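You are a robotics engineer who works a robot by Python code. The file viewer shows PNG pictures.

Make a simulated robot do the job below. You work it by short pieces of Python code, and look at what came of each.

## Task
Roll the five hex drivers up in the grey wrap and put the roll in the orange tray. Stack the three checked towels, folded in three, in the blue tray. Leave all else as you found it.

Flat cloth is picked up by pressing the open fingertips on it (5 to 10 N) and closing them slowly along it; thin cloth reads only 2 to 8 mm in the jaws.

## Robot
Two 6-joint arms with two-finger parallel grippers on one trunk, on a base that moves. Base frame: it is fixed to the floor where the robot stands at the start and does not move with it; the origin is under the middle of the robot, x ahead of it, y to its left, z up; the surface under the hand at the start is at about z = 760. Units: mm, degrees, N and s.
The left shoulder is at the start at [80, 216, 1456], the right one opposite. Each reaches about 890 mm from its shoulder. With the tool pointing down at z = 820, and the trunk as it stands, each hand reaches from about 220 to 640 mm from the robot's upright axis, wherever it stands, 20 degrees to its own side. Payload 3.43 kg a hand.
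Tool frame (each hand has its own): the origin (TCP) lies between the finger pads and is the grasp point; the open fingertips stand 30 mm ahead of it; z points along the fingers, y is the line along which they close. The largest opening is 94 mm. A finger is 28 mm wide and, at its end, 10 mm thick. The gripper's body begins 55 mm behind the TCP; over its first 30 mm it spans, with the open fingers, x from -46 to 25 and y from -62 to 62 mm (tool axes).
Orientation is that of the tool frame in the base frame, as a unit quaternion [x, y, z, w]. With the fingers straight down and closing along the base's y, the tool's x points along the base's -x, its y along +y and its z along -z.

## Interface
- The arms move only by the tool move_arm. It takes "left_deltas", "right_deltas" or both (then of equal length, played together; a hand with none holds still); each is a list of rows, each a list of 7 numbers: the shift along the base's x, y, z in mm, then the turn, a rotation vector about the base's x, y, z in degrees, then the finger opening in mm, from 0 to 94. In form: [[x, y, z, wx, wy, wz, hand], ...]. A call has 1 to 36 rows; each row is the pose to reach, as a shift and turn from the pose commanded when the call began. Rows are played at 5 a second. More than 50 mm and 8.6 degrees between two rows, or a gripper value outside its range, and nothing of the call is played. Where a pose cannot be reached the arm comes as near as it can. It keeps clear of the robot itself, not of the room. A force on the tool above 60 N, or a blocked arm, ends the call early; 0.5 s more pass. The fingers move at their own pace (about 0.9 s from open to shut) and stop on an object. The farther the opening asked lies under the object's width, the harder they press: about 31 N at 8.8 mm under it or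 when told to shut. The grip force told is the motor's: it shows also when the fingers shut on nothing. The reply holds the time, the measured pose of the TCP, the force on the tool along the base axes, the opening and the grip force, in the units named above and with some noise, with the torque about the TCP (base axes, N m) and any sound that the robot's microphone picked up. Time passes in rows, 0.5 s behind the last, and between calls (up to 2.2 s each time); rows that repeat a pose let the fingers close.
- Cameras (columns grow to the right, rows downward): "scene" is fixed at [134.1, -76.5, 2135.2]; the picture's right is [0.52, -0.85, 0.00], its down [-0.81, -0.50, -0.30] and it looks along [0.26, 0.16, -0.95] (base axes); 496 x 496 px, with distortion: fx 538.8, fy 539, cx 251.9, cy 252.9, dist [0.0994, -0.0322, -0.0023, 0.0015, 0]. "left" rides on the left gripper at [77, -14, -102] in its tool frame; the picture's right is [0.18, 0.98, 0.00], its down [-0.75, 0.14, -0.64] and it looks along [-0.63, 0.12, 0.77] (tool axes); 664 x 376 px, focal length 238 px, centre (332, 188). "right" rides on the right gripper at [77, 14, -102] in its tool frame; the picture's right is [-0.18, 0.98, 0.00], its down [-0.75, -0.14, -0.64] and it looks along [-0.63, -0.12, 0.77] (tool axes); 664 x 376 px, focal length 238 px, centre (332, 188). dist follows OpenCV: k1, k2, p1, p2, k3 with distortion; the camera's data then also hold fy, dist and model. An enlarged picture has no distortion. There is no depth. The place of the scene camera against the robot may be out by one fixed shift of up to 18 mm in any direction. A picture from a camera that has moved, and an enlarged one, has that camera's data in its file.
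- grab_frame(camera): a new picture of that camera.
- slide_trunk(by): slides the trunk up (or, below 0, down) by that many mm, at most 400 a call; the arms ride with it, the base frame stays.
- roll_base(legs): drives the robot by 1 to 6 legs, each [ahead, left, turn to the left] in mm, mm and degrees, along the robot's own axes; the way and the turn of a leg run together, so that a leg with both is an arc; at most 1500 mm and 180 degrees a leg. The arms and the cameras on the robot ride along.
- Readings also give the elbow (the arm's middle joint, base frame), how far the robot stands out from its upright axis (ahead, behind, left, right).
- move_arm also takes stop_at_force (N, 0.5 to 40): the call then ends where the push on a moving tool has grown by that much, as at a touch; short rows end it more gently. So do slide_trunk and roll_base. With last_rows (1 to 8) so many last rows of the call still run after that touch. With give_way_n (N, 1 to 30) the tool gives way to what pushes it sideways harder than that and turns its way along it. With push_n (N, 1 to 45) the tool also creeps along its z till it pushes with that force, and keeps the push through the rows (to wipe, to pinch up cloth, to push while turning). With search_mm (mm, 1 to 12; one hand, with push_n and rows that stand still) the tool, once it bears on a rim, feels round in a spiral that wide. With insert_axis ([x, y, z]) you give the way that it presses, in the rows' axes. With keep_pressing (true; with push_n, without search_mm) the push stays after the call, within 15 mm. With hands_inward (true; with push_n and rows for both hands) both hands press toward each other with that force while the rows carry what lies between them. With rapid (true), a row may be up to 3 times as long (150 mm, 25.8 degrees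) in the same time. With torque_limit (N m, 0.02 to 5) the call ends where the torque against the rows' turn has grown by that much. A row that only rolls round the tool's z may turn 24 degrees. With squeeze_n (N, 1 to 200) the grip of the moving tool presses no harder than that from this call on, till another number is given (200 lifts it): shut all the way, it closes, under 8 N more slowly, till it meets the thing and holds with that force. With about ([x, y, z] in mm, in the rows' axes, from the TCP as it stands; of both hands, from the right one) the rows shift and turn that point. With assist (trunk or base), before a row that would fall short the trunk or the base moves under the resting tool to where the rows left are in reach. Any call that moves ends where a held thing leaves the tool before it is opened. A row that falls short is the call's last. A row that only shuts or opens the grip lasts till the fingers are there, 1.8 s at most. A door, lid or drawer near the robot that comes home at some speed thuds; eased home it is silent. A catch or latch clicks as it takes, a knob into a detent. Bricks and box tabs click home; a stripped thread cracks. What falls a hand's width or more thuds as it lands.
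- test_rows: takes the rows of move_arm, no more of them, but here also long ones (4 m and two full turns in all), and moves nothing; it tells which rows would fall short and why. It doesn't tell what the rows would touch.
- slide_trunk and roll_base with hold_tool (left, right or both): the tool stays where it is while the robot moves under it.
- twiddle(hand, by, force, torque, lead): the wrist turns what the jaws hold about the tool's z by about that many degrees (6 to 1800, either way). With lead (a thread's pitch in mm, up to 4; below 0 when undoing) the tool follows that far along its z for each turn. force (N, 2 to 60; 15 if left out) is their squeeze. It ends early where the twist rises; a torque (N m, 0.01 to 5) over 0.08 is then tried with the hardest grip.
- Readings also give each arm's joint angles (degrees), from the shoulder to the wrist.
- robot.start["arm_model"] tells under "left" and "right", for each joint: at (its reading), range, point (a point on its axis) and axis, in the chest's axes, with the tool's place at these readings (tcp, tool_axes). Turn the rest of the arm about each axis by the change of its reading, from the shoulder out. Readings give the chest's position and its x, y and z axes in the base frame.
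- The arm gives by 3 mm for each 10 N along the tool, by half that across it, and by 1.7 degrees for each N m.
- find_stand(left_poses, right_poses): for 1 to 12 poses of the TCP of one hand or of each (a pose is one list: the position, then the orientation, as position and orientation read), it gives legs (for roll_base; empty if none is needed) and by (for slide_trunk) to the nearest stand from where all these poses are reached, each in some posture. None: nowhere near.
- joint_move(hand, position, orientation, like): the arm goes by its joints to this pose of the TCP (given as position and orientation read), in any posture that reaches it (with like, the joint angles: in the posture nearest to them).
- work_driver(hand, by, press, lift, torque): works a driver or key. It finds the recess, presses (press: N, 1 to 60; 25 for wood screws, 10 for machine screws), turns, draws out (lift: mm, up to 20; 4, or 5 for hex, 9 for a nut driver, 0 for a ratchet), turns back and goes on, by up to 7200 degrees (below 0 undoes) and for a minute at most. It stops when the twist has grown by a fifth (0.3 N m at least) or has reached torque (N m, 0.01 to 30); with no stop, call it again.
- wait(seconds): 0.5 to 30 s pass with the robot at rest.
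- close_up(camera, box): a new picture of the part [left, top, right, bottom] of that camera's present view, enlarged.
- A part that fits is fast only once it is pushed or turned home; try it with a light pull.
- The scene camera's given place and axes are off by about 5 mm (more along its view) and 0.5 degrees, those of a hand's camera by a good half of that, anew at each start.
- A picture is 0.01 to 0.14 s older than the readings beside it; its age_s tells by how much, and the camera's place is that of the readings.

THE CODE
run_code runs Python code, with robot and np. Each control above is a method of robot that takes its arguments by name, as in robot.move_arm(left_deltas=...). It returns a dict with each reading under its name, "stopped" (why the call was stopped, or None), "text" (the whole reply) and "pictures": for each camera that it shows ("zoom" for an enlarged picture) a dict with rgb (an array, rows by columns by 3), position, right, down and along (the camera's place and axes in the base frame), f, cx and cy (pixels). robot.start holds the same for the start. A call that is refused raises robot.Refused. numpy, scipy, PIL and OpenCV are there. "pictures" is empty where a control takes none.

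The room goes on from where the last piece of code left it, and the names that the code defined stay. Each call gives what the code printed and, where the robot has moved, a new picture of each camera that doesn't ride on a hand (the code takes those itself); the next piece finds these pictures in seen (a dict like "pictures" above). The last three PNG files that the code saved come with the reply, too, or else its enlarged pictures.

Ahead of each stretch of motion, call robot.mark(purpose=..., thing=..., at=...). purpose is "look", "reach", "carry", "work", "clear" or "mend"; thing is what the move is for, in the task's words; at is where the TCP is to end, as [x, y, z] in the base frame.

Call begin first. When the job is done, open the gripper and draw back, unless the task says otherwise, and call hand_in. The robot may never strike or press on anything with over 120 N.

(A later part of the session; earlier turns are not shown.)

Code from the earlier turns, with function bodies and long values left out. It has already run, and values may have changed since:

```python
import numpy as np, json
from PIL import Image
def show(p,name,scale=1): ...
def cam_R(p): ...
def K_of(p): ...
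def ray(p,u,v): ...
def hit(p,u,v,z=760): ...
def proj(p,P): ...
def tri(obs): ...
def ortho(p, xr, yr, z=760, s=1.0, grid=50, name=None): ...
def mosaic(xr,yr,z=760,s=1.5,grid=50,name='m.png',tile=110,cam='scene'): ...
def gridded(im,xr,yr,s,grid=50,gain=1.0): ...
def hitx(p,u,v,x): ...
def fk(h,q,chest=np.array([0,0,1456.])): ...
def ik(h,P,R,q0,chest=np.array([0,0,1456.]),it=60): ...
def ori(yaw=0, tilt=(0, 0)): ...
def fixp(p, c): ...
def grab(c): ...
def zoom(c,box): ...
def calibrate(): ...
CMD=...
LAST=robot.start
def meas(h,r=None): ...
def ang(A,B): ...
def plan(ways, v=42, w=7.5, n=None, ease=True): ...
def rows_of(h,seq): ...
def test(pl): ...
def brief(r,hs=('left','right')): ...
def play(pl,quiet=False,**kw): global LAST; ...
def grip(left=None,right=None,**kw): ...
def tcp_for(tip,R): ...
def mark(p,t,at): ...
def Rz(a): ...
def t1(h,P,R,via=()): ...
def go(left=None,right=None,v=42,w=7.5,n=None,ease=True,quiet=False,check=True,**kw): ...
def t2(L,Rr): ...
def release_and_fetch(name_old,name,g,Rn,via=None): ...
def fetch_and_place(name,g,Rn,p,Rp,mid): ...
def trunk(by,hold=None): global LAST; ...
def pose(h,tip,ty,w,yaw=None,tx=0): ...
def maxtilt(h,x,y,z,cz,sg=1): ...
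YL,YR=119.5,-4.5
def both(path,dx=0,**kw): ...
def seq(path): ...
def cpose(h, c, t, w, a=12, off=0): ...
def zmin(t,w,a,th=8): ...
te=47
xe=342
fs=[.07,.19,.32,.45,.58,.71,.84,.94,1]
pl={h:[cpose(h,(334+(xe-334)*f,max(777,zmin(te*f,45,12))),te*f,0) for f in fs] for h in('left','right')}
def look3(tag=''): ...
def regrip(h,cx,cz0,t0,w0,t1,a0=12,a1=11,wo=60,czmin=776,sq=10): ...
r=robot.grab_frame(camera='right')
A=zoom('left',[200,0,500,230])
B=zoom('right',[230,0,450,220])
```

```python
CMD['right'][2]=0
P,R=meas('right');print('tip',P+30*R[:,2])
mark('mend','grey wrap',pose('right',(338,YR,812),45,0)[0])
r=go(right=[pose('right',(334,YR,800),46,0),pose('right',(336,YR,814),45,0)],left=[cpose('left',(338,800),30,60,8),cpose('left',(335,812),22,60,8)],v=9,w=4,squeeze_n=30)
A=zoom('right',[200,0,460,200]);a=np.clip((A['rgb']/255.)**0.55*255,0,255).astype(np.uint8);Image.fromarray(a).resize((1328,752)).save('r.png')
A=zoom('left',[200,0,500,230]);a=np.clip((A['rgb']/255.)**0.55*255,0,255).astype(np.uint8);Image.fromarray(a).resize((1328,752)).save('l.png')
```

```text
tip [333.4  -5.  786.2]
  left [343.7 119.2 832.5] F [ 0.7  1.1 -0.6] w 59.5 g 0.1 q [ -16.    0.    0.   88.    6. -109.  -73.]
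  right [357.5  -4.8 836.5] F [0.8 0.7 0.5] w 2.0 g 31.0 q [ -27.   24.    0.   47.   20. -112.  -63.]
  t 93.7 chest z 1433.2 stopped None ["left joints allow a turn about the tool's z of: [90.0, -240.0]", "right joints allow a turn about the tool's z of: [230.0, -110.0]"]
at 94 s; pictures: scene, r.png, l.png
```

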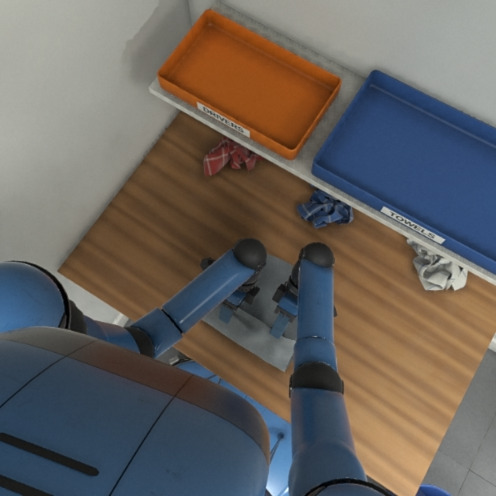

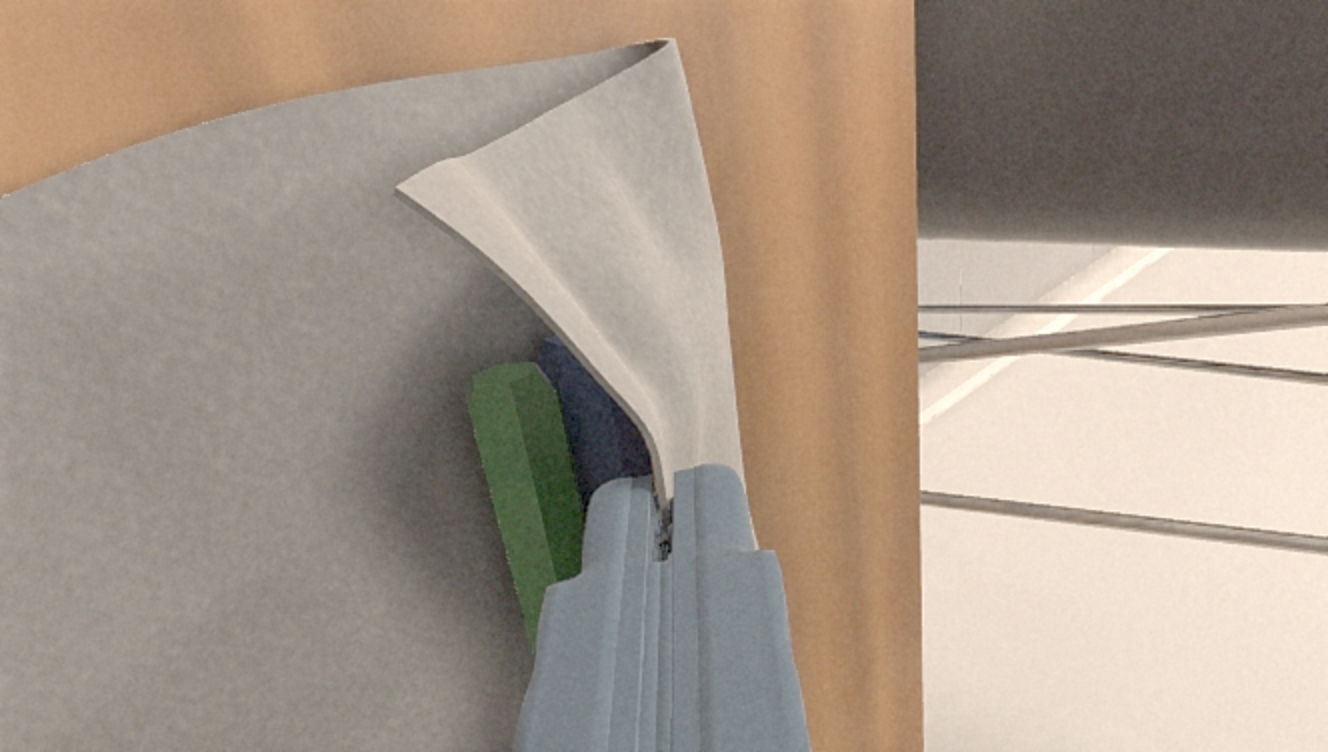

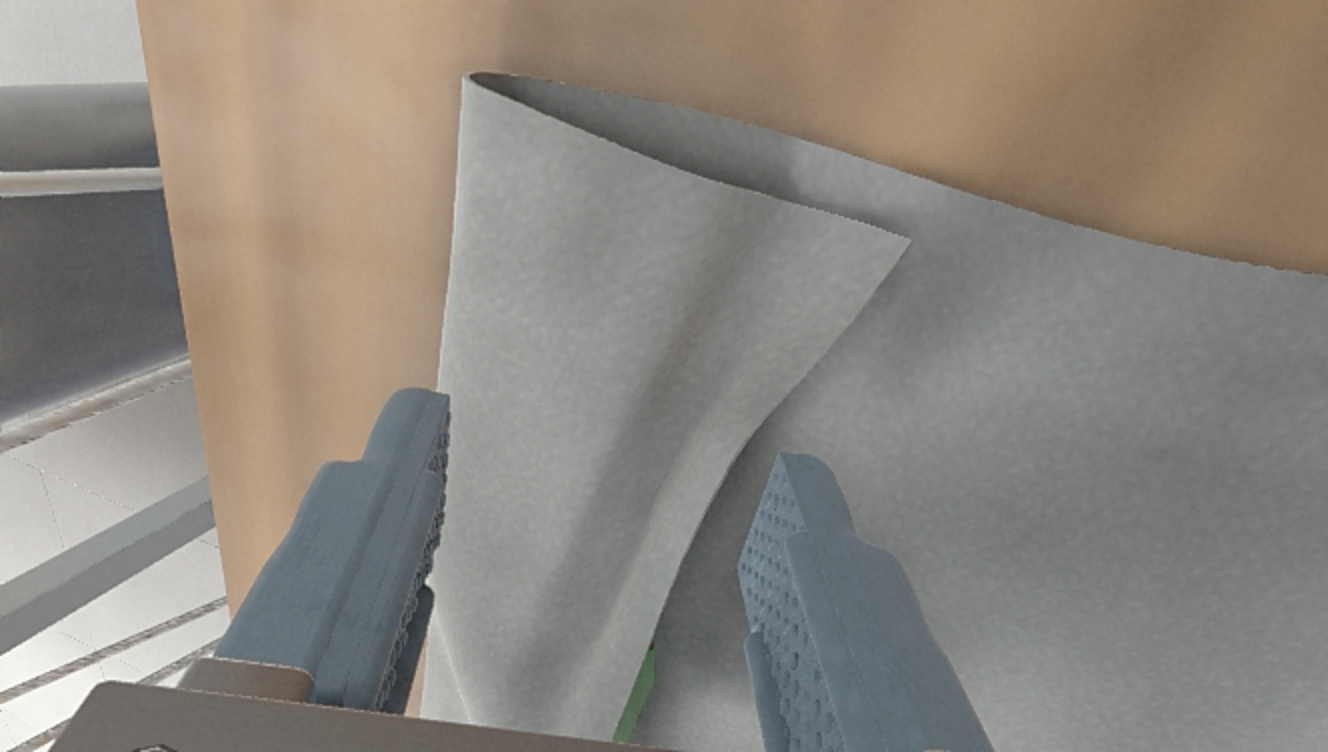

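```python
A=zoom('right',[200,0,460,200])
print(hit(A,515/2,370/2,775),hit(A,560/2,340/2,775))
mark('look','five hex drivers',pose('right',(296,YR,838),28,0)[0])
r=go(right=[pose('right',(320,YR,828),36,0),pose('right',(294,YR,837),28,0)],v=14,w=4)
def bright(A,name,size=(1328,752),g=0.55): Image.fromarray(np.clip((A['rgb']/255.)**g*255,0,255).astype(np.uint8)).resize(size).save(name)
bright(zoom('right',[160,0,460,230]),'r.png');bright(zoom('left',[200,0,500,230]),'l.png')
mosaic((250,400),(-90,200),775,4,10,'m.png',tile=70)
```

```text
[332.7 -29.2 775. ] [321.5 -30.4 775. ]
  right [308.5  -4.5 864.8] F [ 0.9 -0.6  1.4] w 2.0 g 31.3 q [ -33.    5.    0.   86.   16. -114.  -53.]
  t 95.4 chest z 1433.2 stopped None ["right joints allow a turn about the tool's z of: [160.0, -110.0]"]
at 95 s; pictures: scene, r.png, l.png, m.png
```

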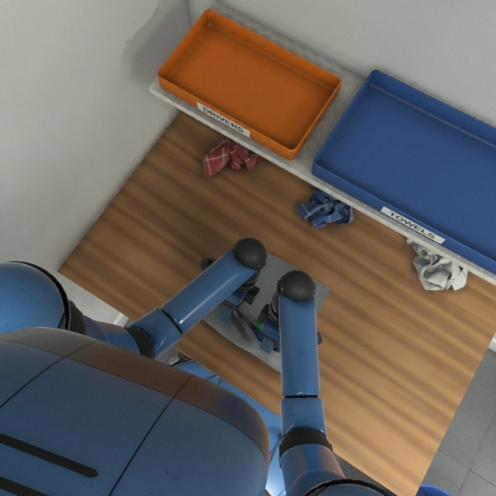

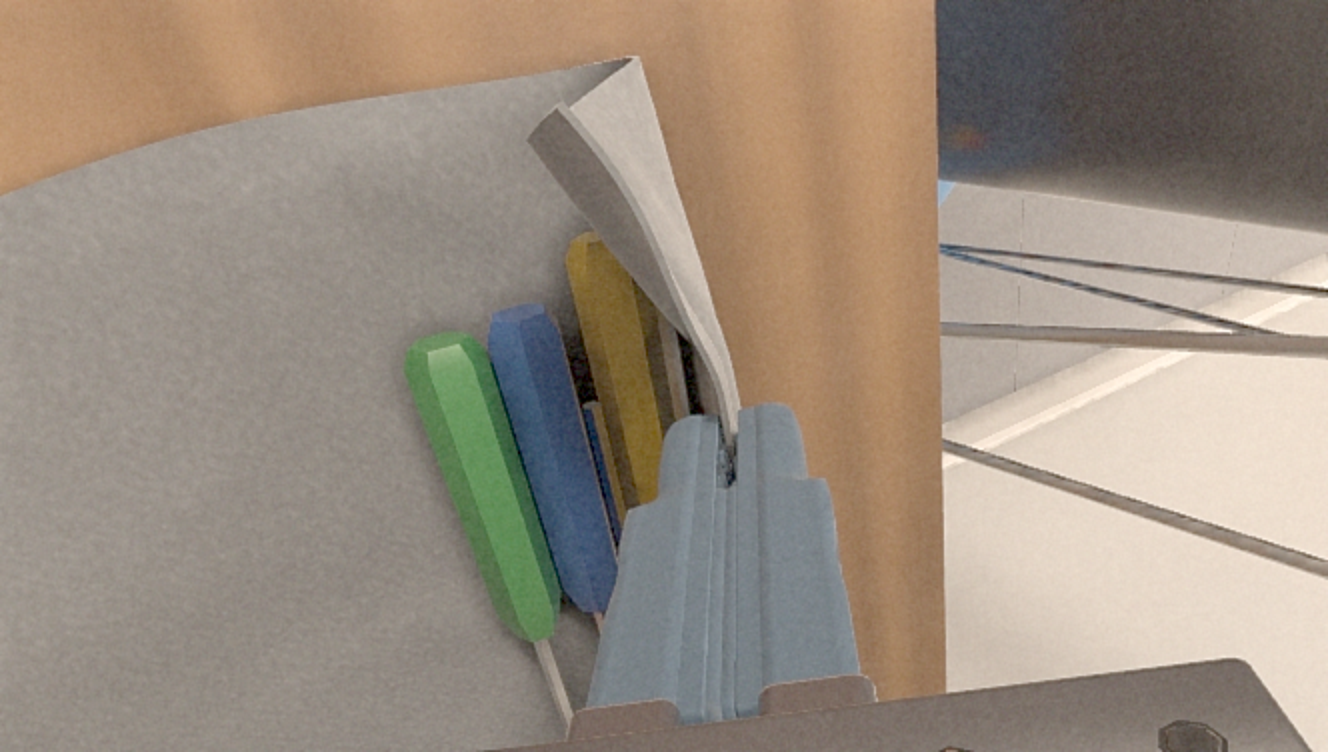

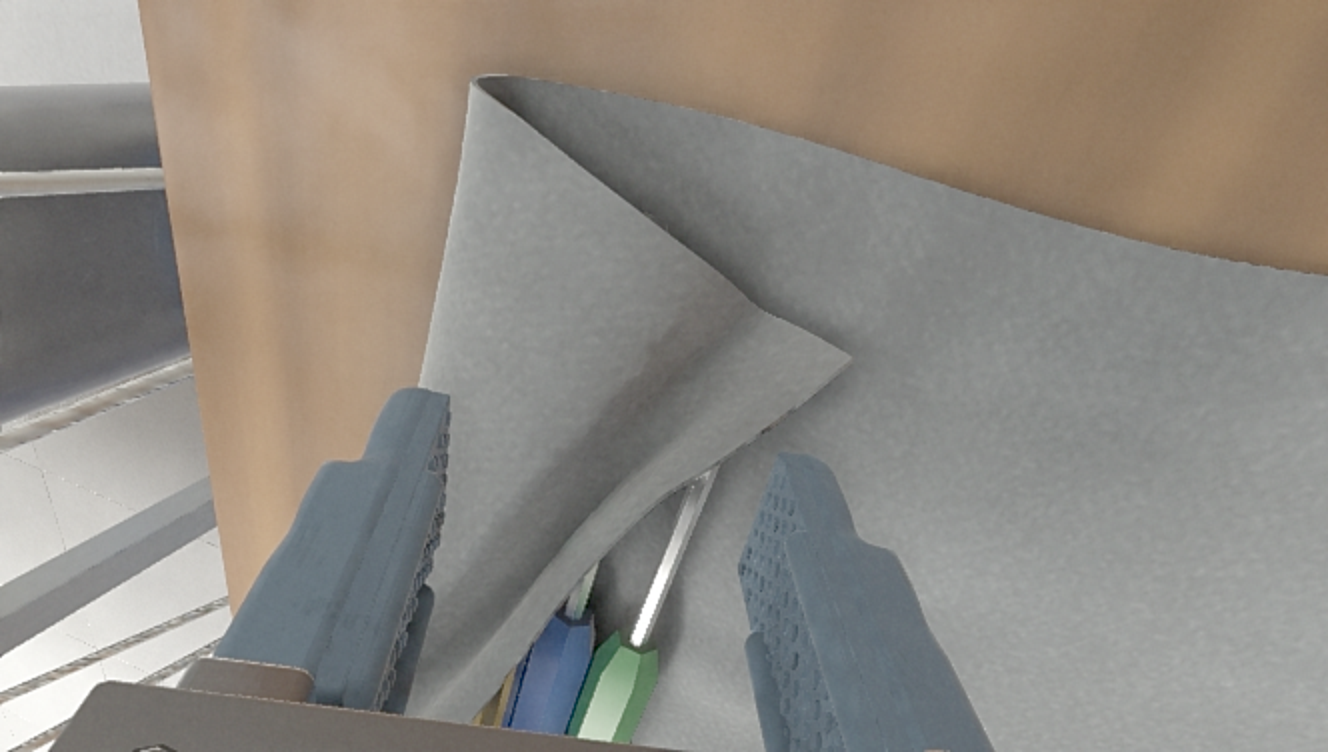

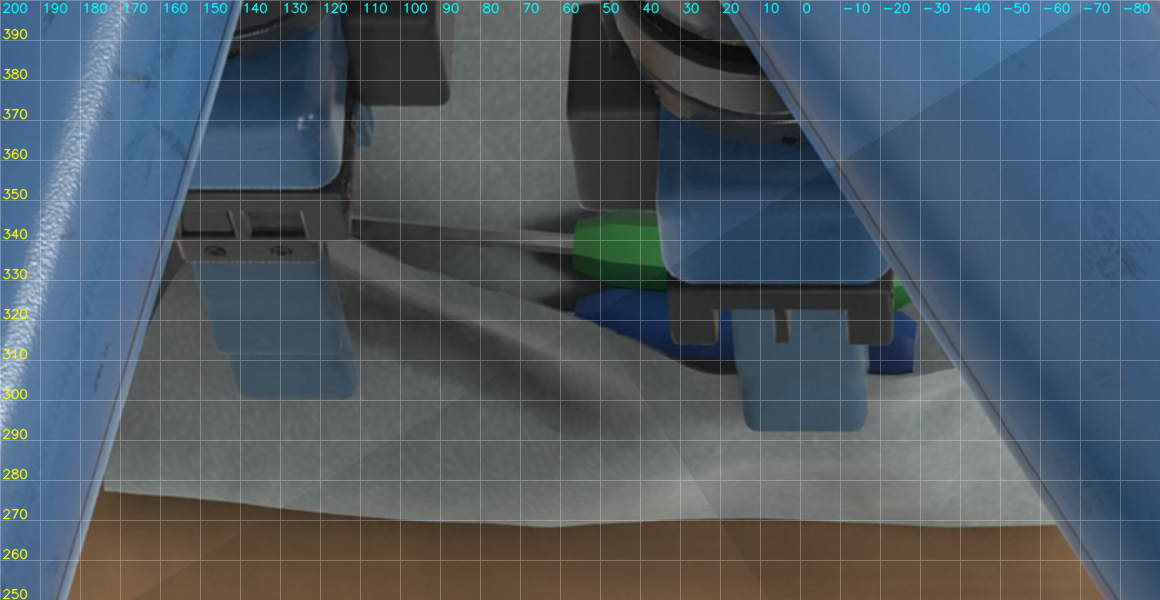

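```python
mark('mend','grey wrap',pose('right',(370,YR,787),42,0)[0])
# left: upright, front fingertip (middle 34 ahead at 60 open) waits above the flap
r=go(right=[pose('right',(322,YR,822),35,0),pose('right',(338,YR,790),42,0)],left=[pose('left',(300,YL,806),8,60),pose('left',(268,YL,797),0,60)],v=16,w=5,quiet=True)
look3()
```

```text
at 97 s; pictures: scene, lr.png, m.png
```

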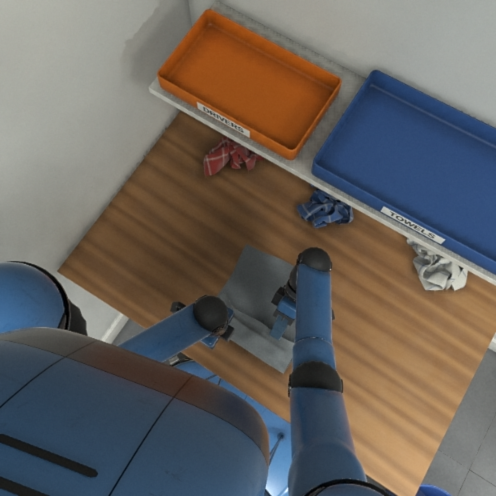

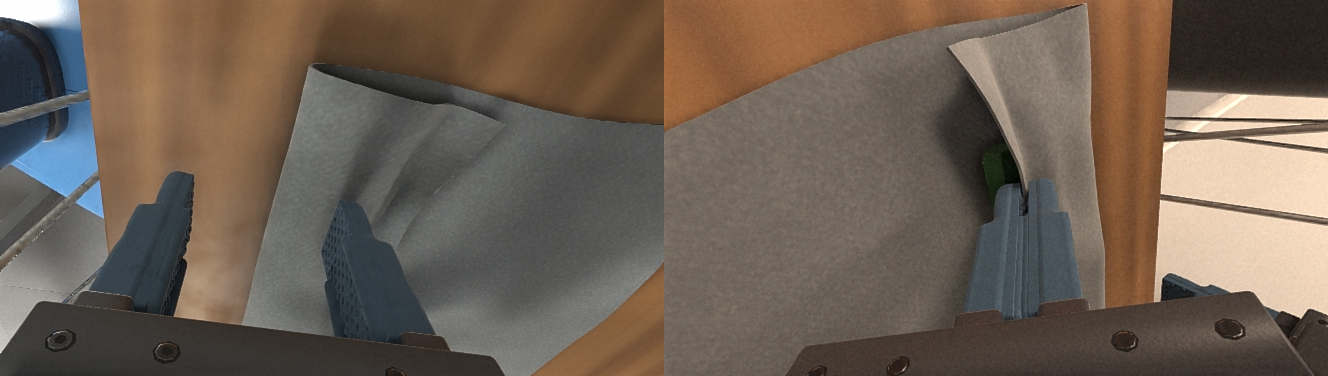

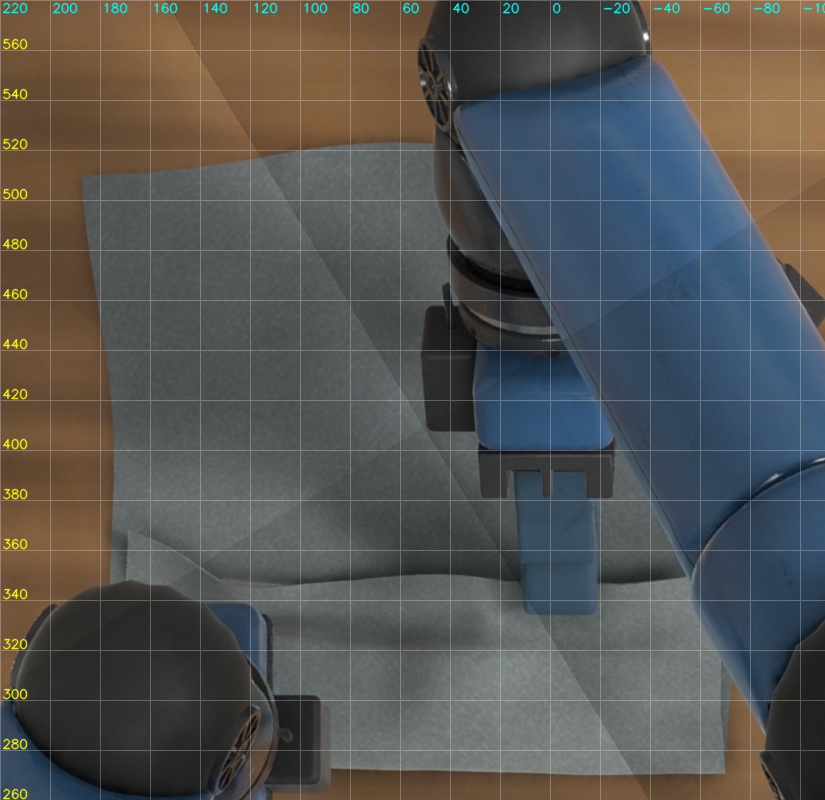

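```python
mark('work','grey wrap',pose('right',(371,YR,786),40,0)[0])
pl={'left':[pose('left',(x,YL,z),0,60) for x,z in [(265,790),(264,783),(266,780.7),(272,780.7),(279,780.7),(286,780.7),(293,780.7),(297,780.7)]],
    'right':[pose('right',(x,YR,z),t,0) for x,z,t in [(338,790,42),(338,790,42),(340,790,42),(346,790,42),(353,789,41),(360,788,40),(367,787,39),(371,786,38)]]}
print(test(pl));r=play(pl)
look3()
```

```text
every row is in reach
  left [297.3 119.6 811.2] F [-1.1  0.   1.3] w 59.5 g 0.1 q [-24. -18.   0. 104.  -0. -86. -66.]
  right [389.9  -4.8 810.2] F [-0.1 -0.8  2.2] w 2.0 g 31.0 q [ -26.   29.    0.   37.   16. -101.  -66.]
  t 99.4 chest z 1433.1 stopped None ["left joints allow a turn about the tool's z of: [100.0, -230.0]", "right joints allow a turn about the tool's z of: [230.0, -100.0]"]
at 99 s; pictures: scene, lr.png, m.png
```

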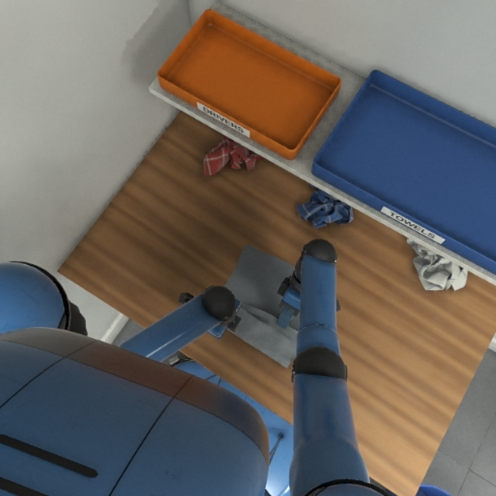

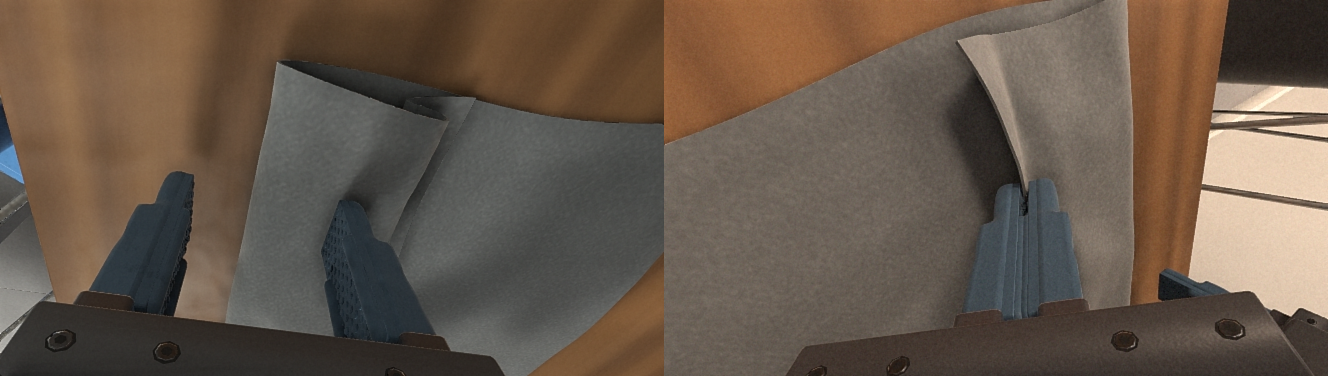

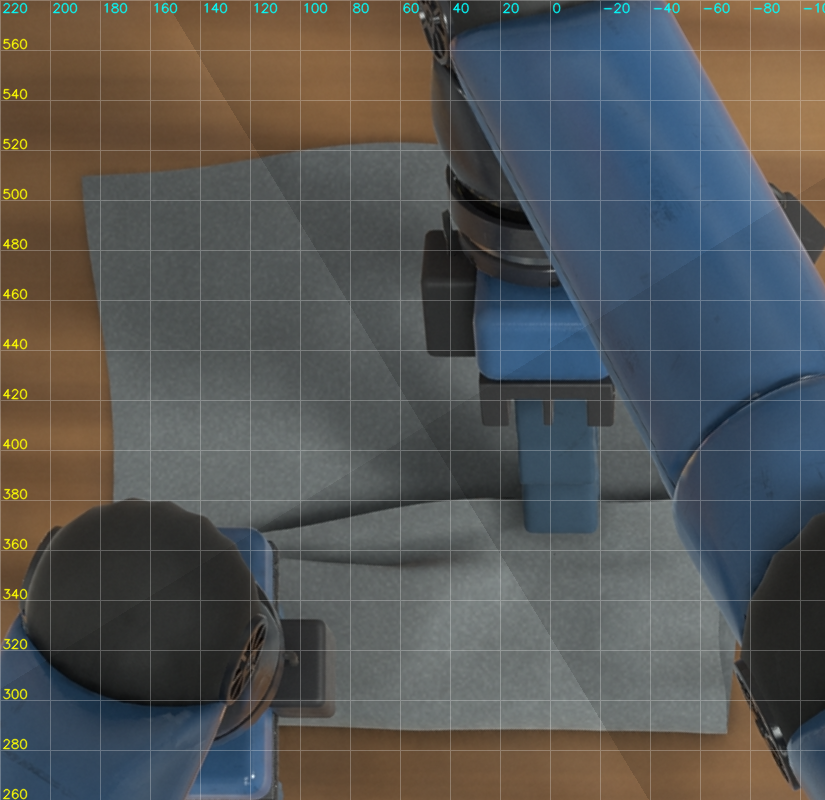

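```python
A=zoom('left',[300,20,500,190]);show(A,'l.png',2)
B=zoom('right',[200,0,440,190]);show(B,'r.png',2)
mosaic((270,420),(-90,200),775,4,10,'m.png',tile=70)
```

```text
at 99 s; pictures: l.png, r.png, m.png
```

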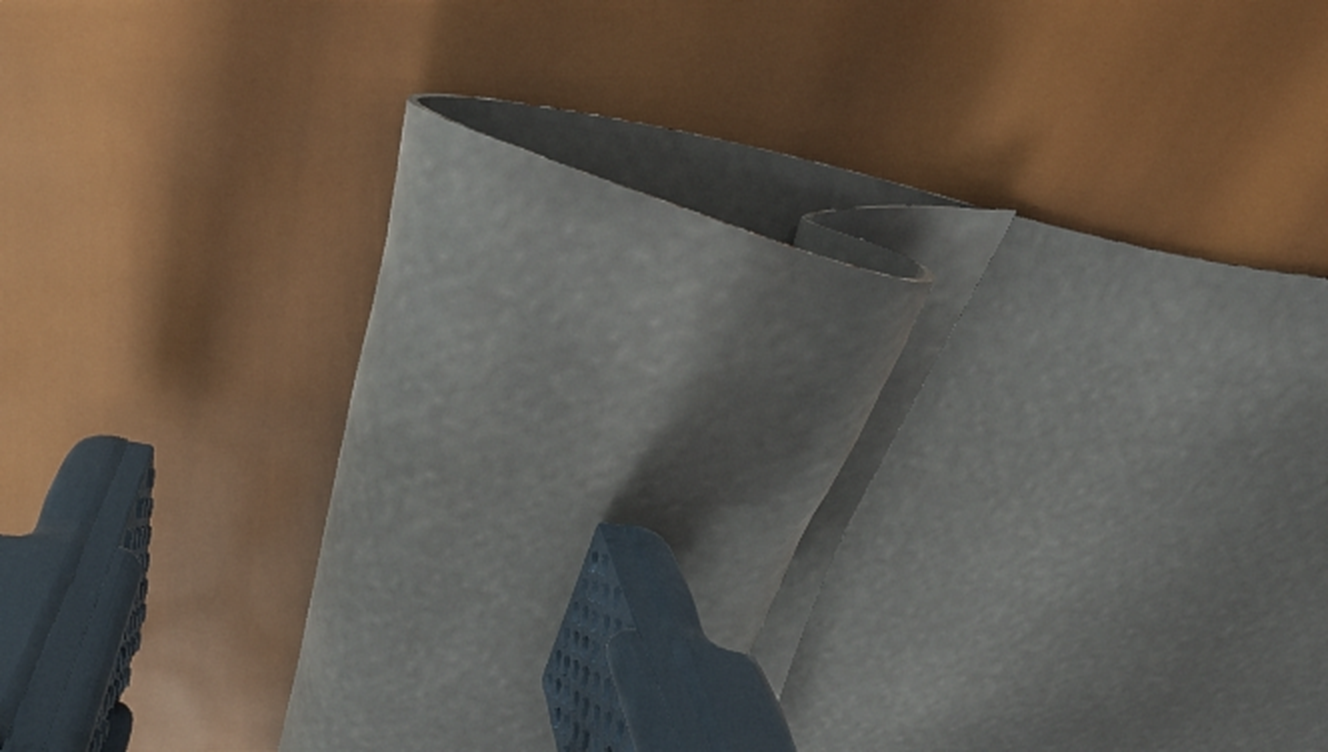

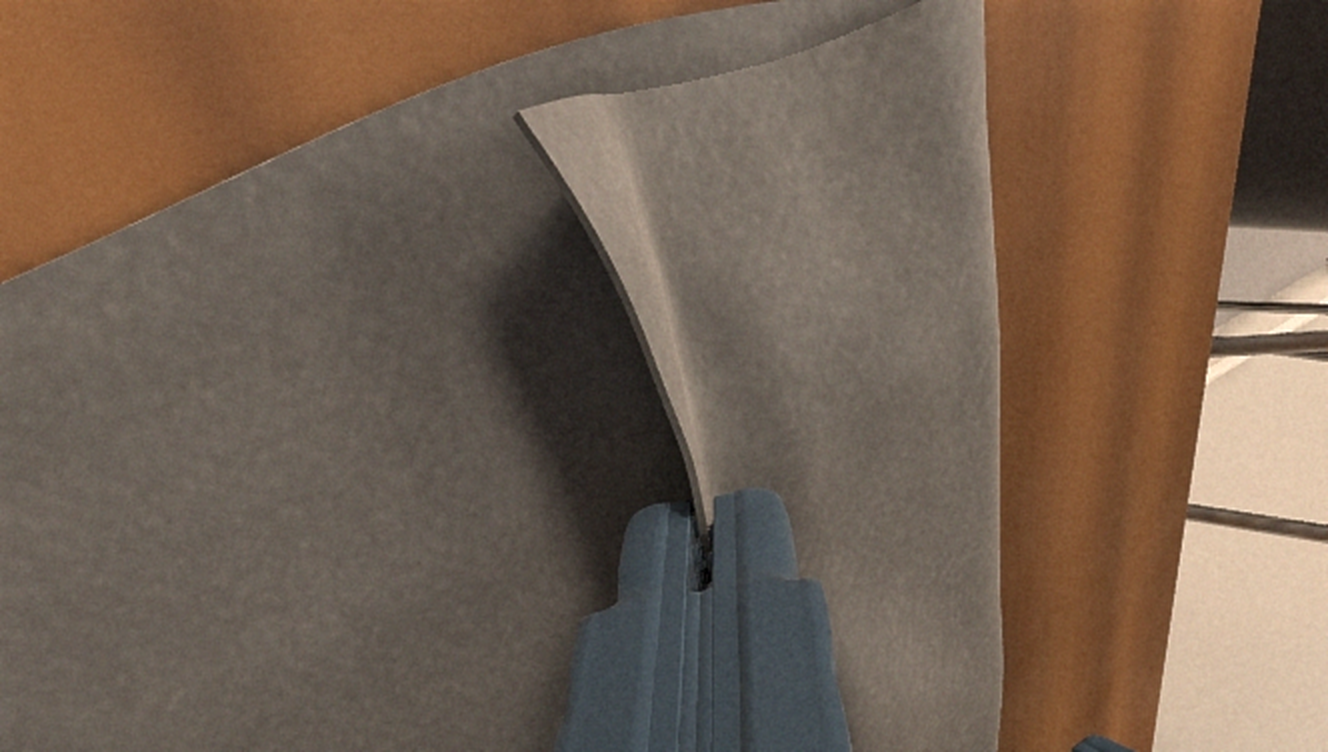

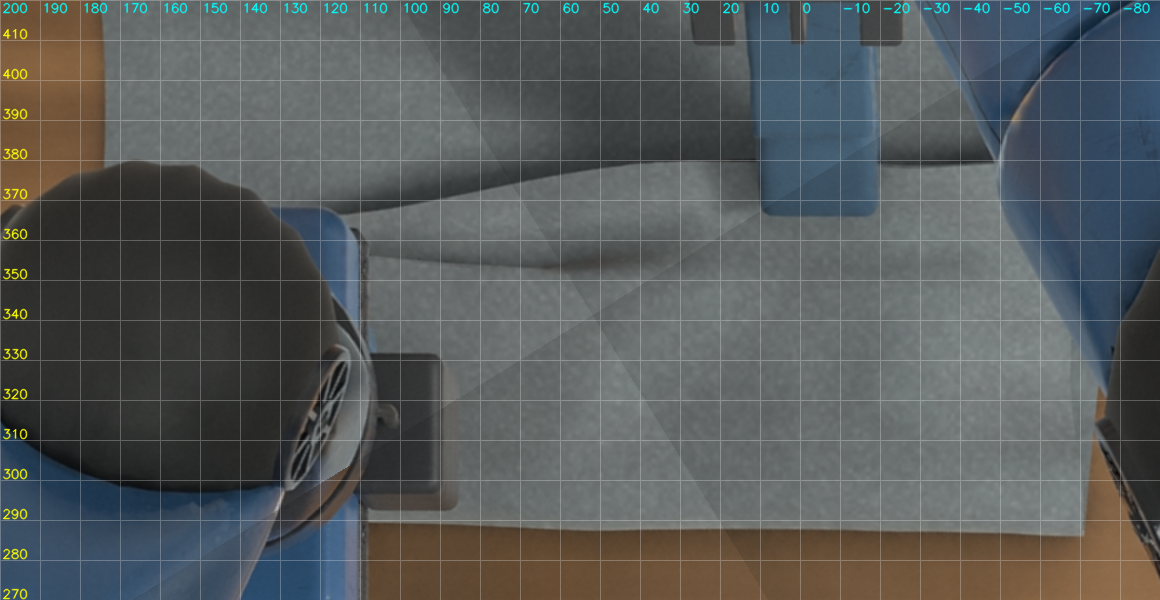

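```python
mark('mend','grey wrap',pose('right',(348,YR,781),0,0)[0])
s=[pose('right',(x,YR,z),t,w) for x,z,t,w in [(371,786,38,16),(372,787,38,16),(379,792,34,18),(386,797,27,30),(387,799,19,45),(383,798,11,60),(379,794,4,60),(378,787,0,60),(377,781,0,60)]]
pl={'right':s};print(test(pl));play(pl,quiet=True)
pl={'left':[pose('left',(297-d,YL,780.5),0,60) for d in (4,11,18,25,29)],'right':[pose('right',(377-d,YR,780.7),0,60) for d in (4,10,16,22,25)]}
print(test(pl));r=play(pl)
def look4():
    A=zoom('left',[230,0,530,220]);B=zoom('right',[130,0,430,220]);show(A,'l.png',1.6);show(B,'r.png',1.6)
    mosaic((250,540),(-100,210),772,3,10,'m.png',tile=100)
look4()
```

```text
every row is in reach
every row is in reach
  left [267.9 119.1 810.5] F [ 2.7  0.9 -0.2] w 59.5 g 0.1 q [-27. -22.   0. 106.  -0. -85. -63.]
  right [351.9  -5.2 811.3] F [0.3 0.4 0.9] w 60.1 g 0.1 q [-38.  -1.   0.  88.  -0. -87. -52.]
  t 103.5 chest z 1433.1 stopped None ["left joints allow a turn about the tool's z of: [110.0, -230.0]", "right joints allow a turn about the tool's z of: [220.0, -120.0]"]
at 104 s; pictures: scene, l.png, r.png, m.png
```

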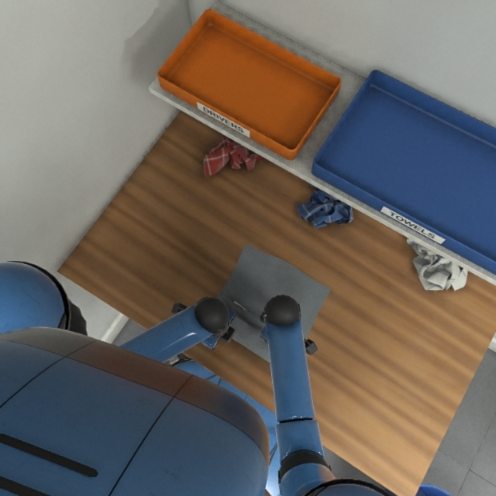

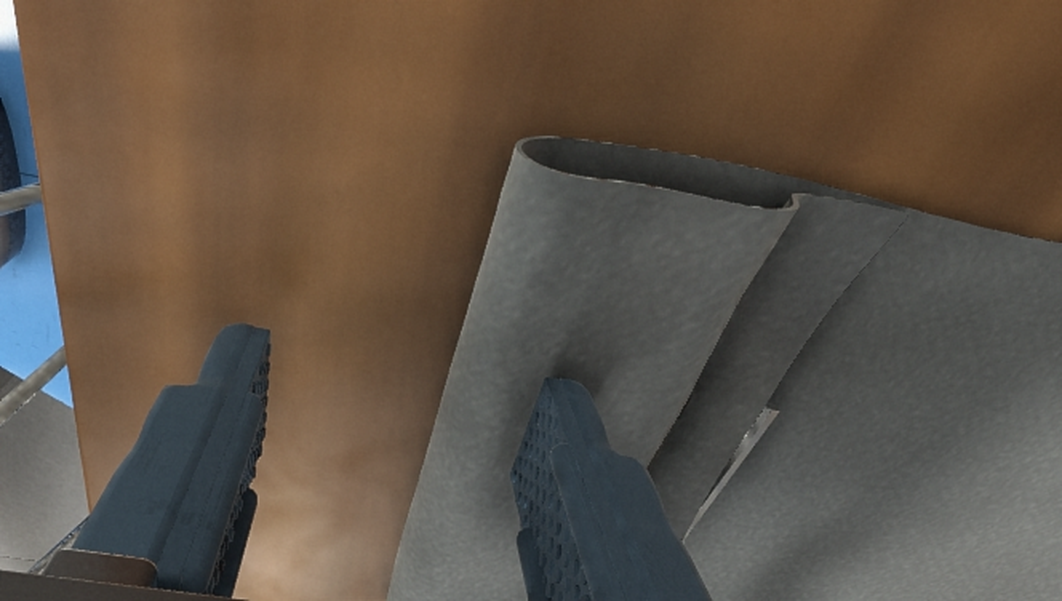

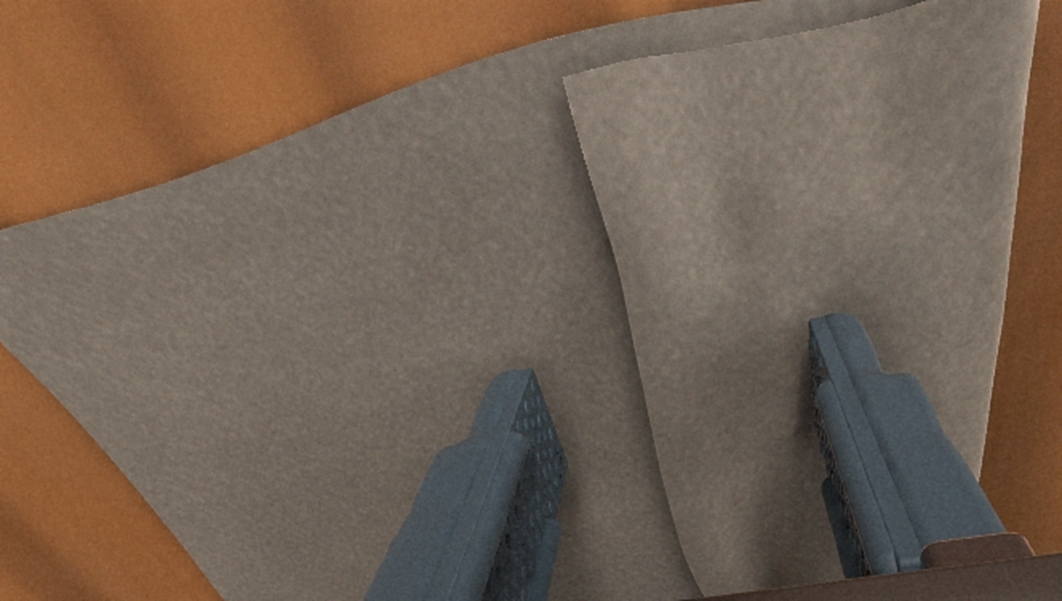

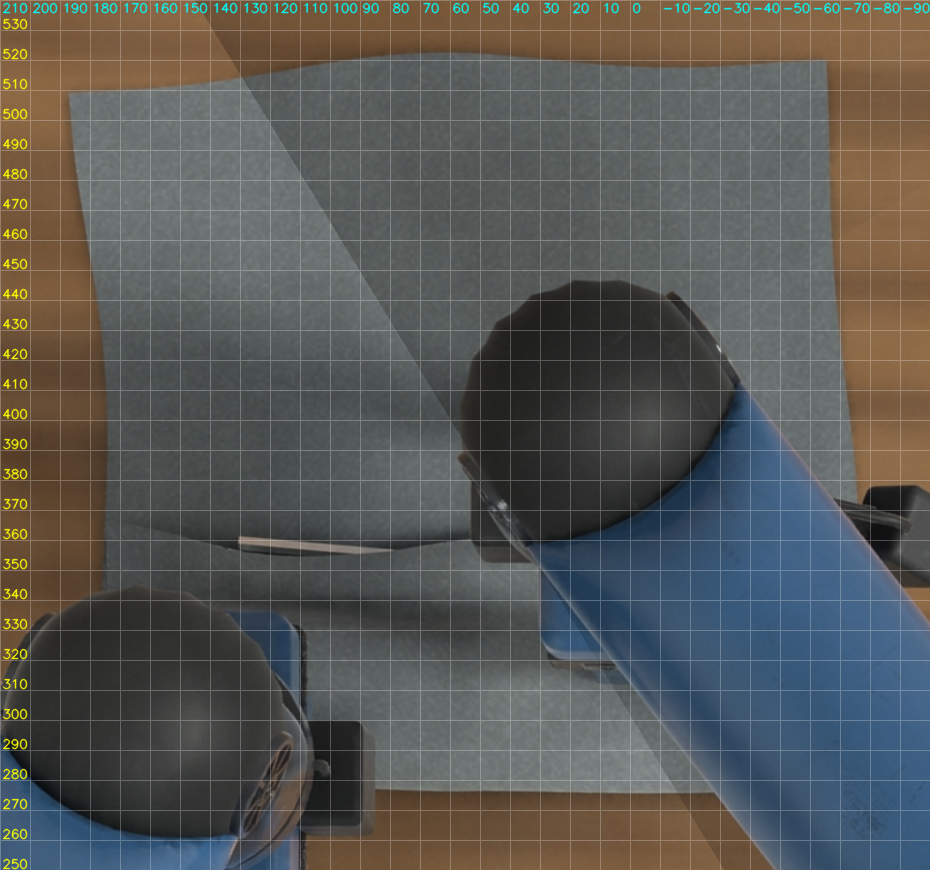

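```python
xr,yr=(310,390),(50,190)
ims=[]
for z in (765,771,777):
    a=mosaic(xr,yr,z,5,10,None,tile=90,cam='left');b=mosaic(xr,yr,z,5,10,None,tile=60)
    ims.append(np.hstack([gridded(a,xr,yr,5,10,1.4),gridded(b,xr,yr,5,10,1.3)]))
Image.fromarray(np.vstack(ims)).save('m.png')
xr,yr=(300,400),(-80,70)
a=mosaic(xr,yr,778,5,10,None,tile=120,cam='right');Image.fromarray(gridded(a,xr,yr,5,10,1.4)).save('r.png')
```

```text
at 104 s; pictures: m.png, r.png
```

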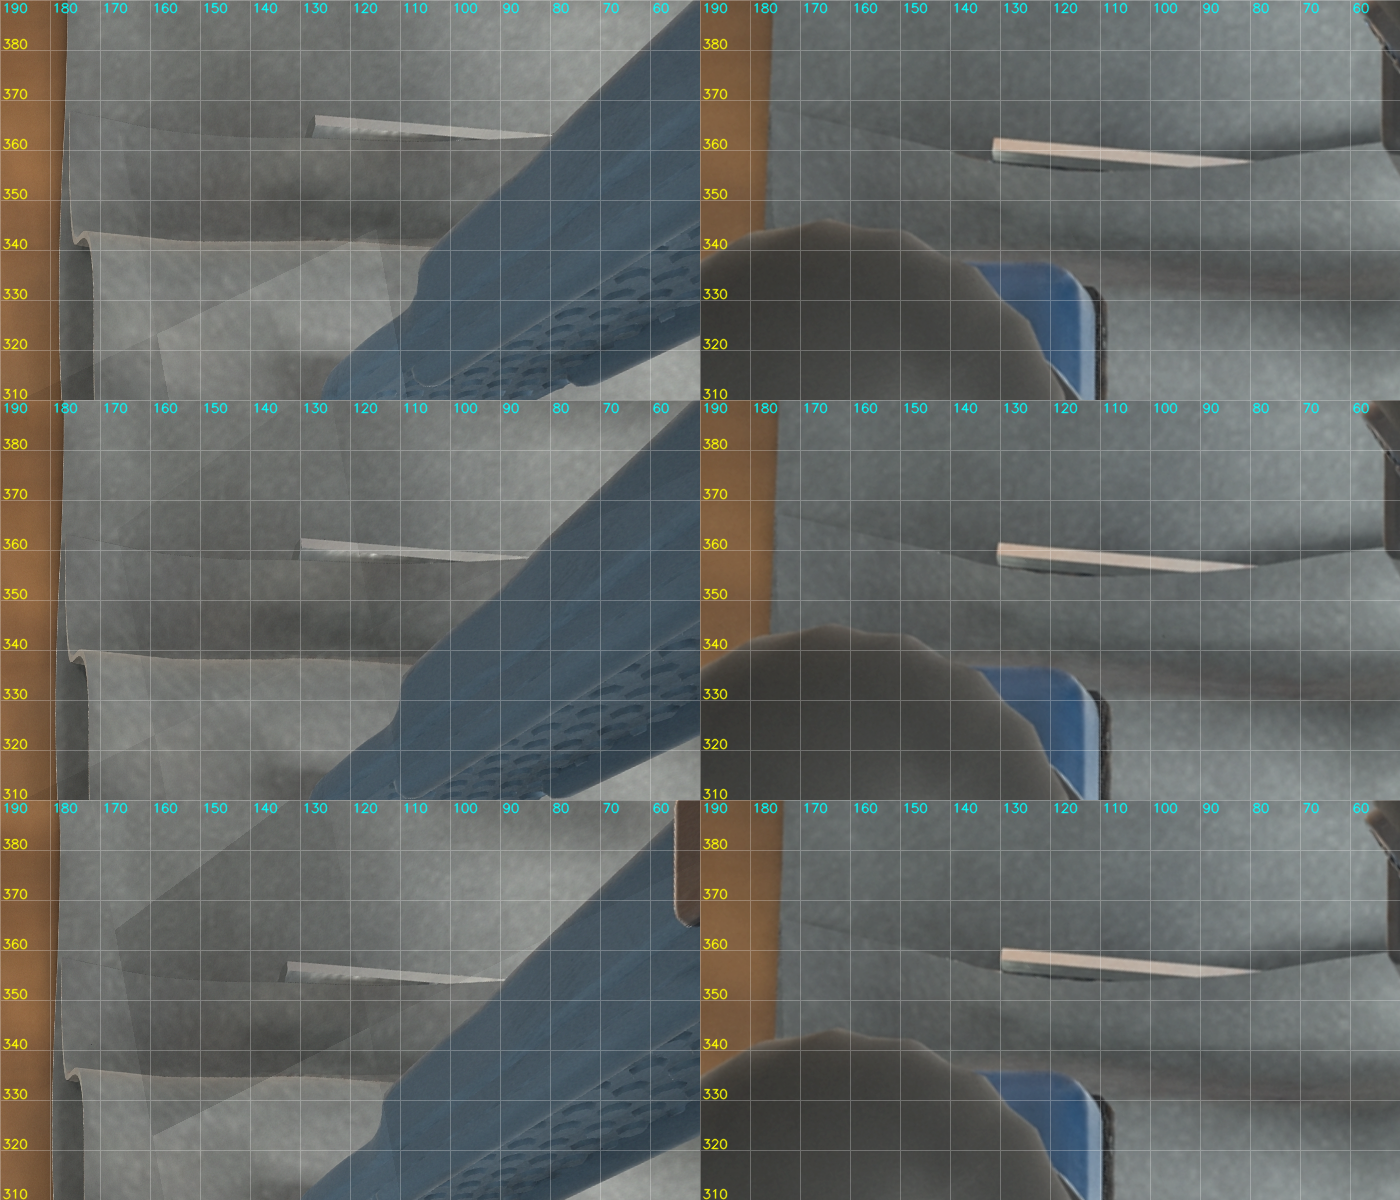

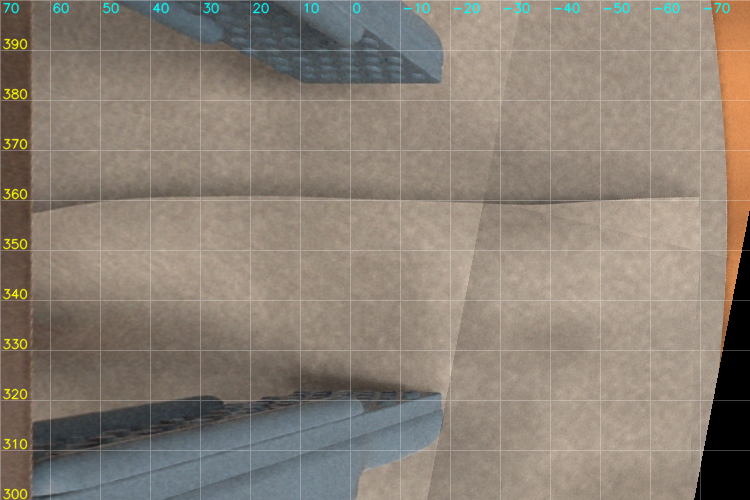

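```python
def fpose(h,xf,zf,t,w):
    # place the inner tip edge of the front finger at (xf,zf)
    tr=np.radians(t);Y=YL if h=='left' else YR
    return pose(h,(xf-w/2*np.cos(tr),Y,zf+w/2*np.sin(tr)),t,w)
mark('mend','green hex driver',fpose('left',349,770,36,44)[0])
L=[fpose('left',302,792,4,58),fpose('left',345,796,20,50),fpose('left',374,780,34,44),fpose('left',368,770,36,44)]
Rr_=[fpose('right',384,790,5,58),fpose('right',386,790,20,50),fpose('right',380,778,34,44),fpose('right',368,768,36,44)]
go(left=L,right=Rr_,v=[14,22,18,9],w=6.5,quiet=True)
r=go(left=[fpose('left',349.3,770,36,44)],right=[fpose('right',349,768,36,44)],v=5)
look4()
```

```text
left [349.  119.6 807.1] F [ 1.9 -1.2  0. ] w 42.9 g 0.0 q [ -14.   10.    0.   67.    9. -111.  -76.]
  right [348.8  -4.8 806.1] F [ 3.4 -0.6 -0.1] w 43.9 g 0.0 q [ -29.   18.    0.   55.   17. -105.  -62.]
  t 107.7 chest z 1433.2 stopped None ["left joints allow a turn about the tool's z of: [90.0, -240.0]", "right joints allow a turn about the tool's z of: [230.0, -110.0]"]
at 108 s; pictures: scene, l.png, r.png, m.png
```

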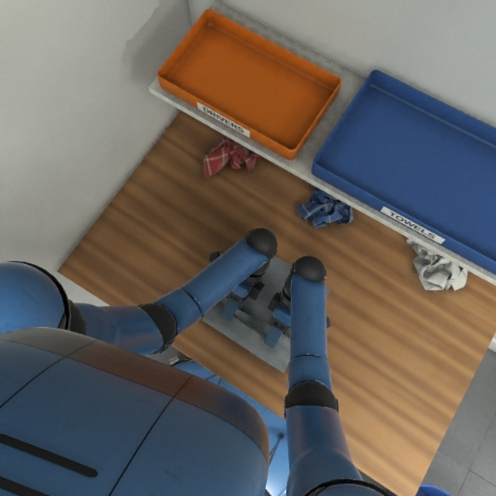

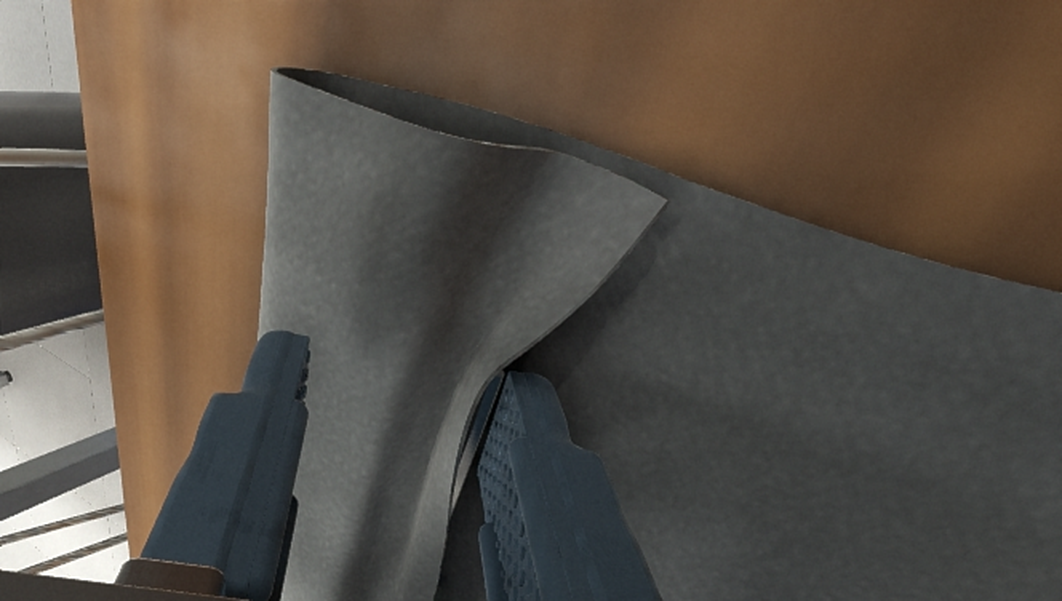

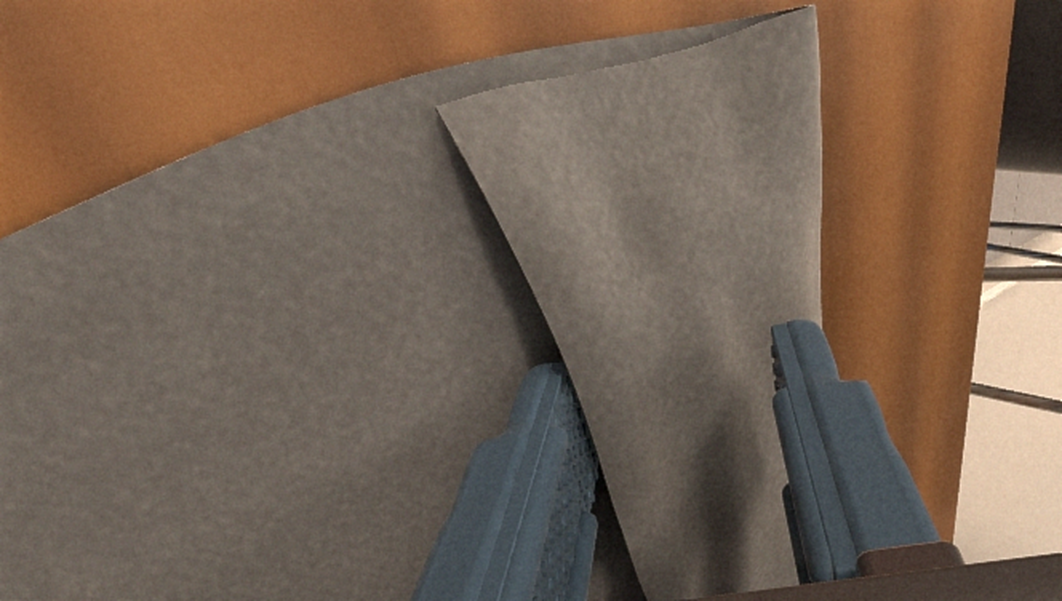

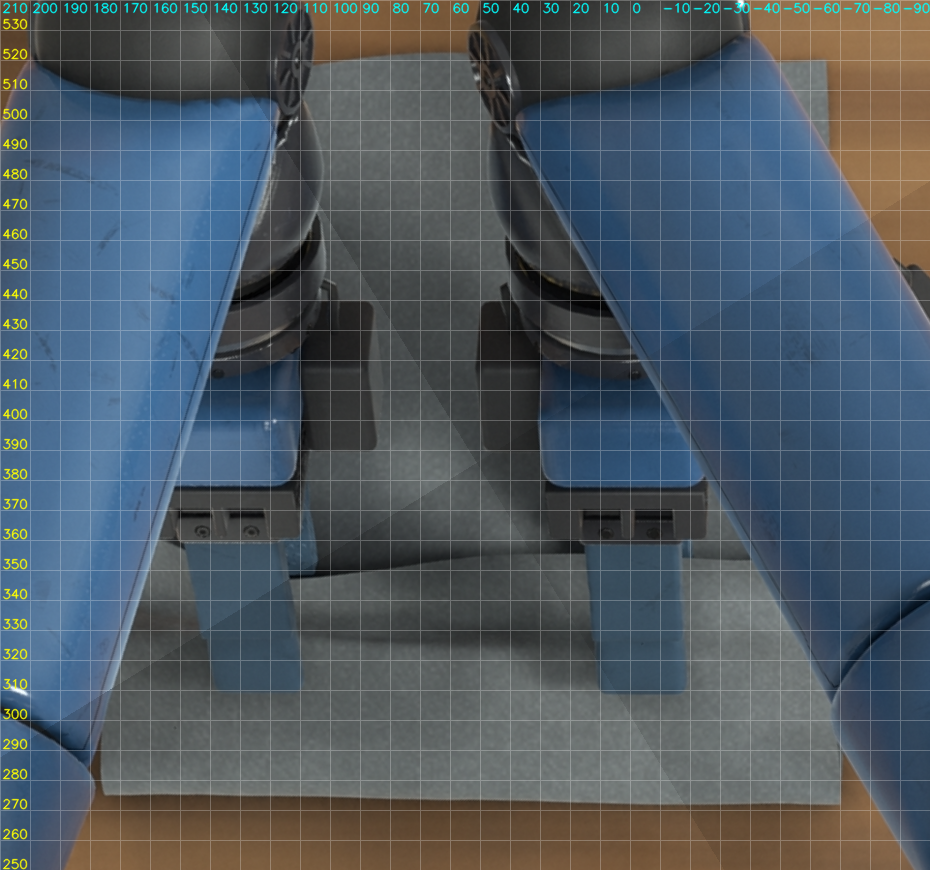

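```python
mark('mend','grey wrap',fpose('right',347,800,36,0)[0])
def cl(h,xf,zf,t,w): 
    p=fpose(h,xf,zf,t,max(w,2));return (p[0],p[1],w)
s=[cl('right',*a) for a in [(350,773,36,44),(348.5,778,36,40),(345,783,36,34),(345,783,36,24),(345,783,36,14),(345,783,36,0),(345,783,36,0),(345,783,36,0)]]
r=play({'right':s},squeeze_n=30)
r=go(right=[cl('right',346,803,36,0)],v=8)
look4()
```

```text
right [361.8  -5.5 808.8] F [ 0.1 -1.1  1.5] w 1.8 g 31.5 q [ -28.   20.    0.   52.   16. -104.  -63.]
  t 109.4 chest z 1433.2 stopped None ["right joints allow a turn about the tool's z of: [150.0, -110.0]"]
  right [363.2  -4.8 829. ] F [0.4 0.3 1. ] w 1.8 g 31.1 q [ -28.   19.    0.   58.   17. -109.  -62.]
  t 111.2 chest z 1433.1 stopped None ["right joints allow a turn about the tool's z of: [140.0, -110.0]"]
at 112 s; pictures: scene, l.png, r.png, m.png
```

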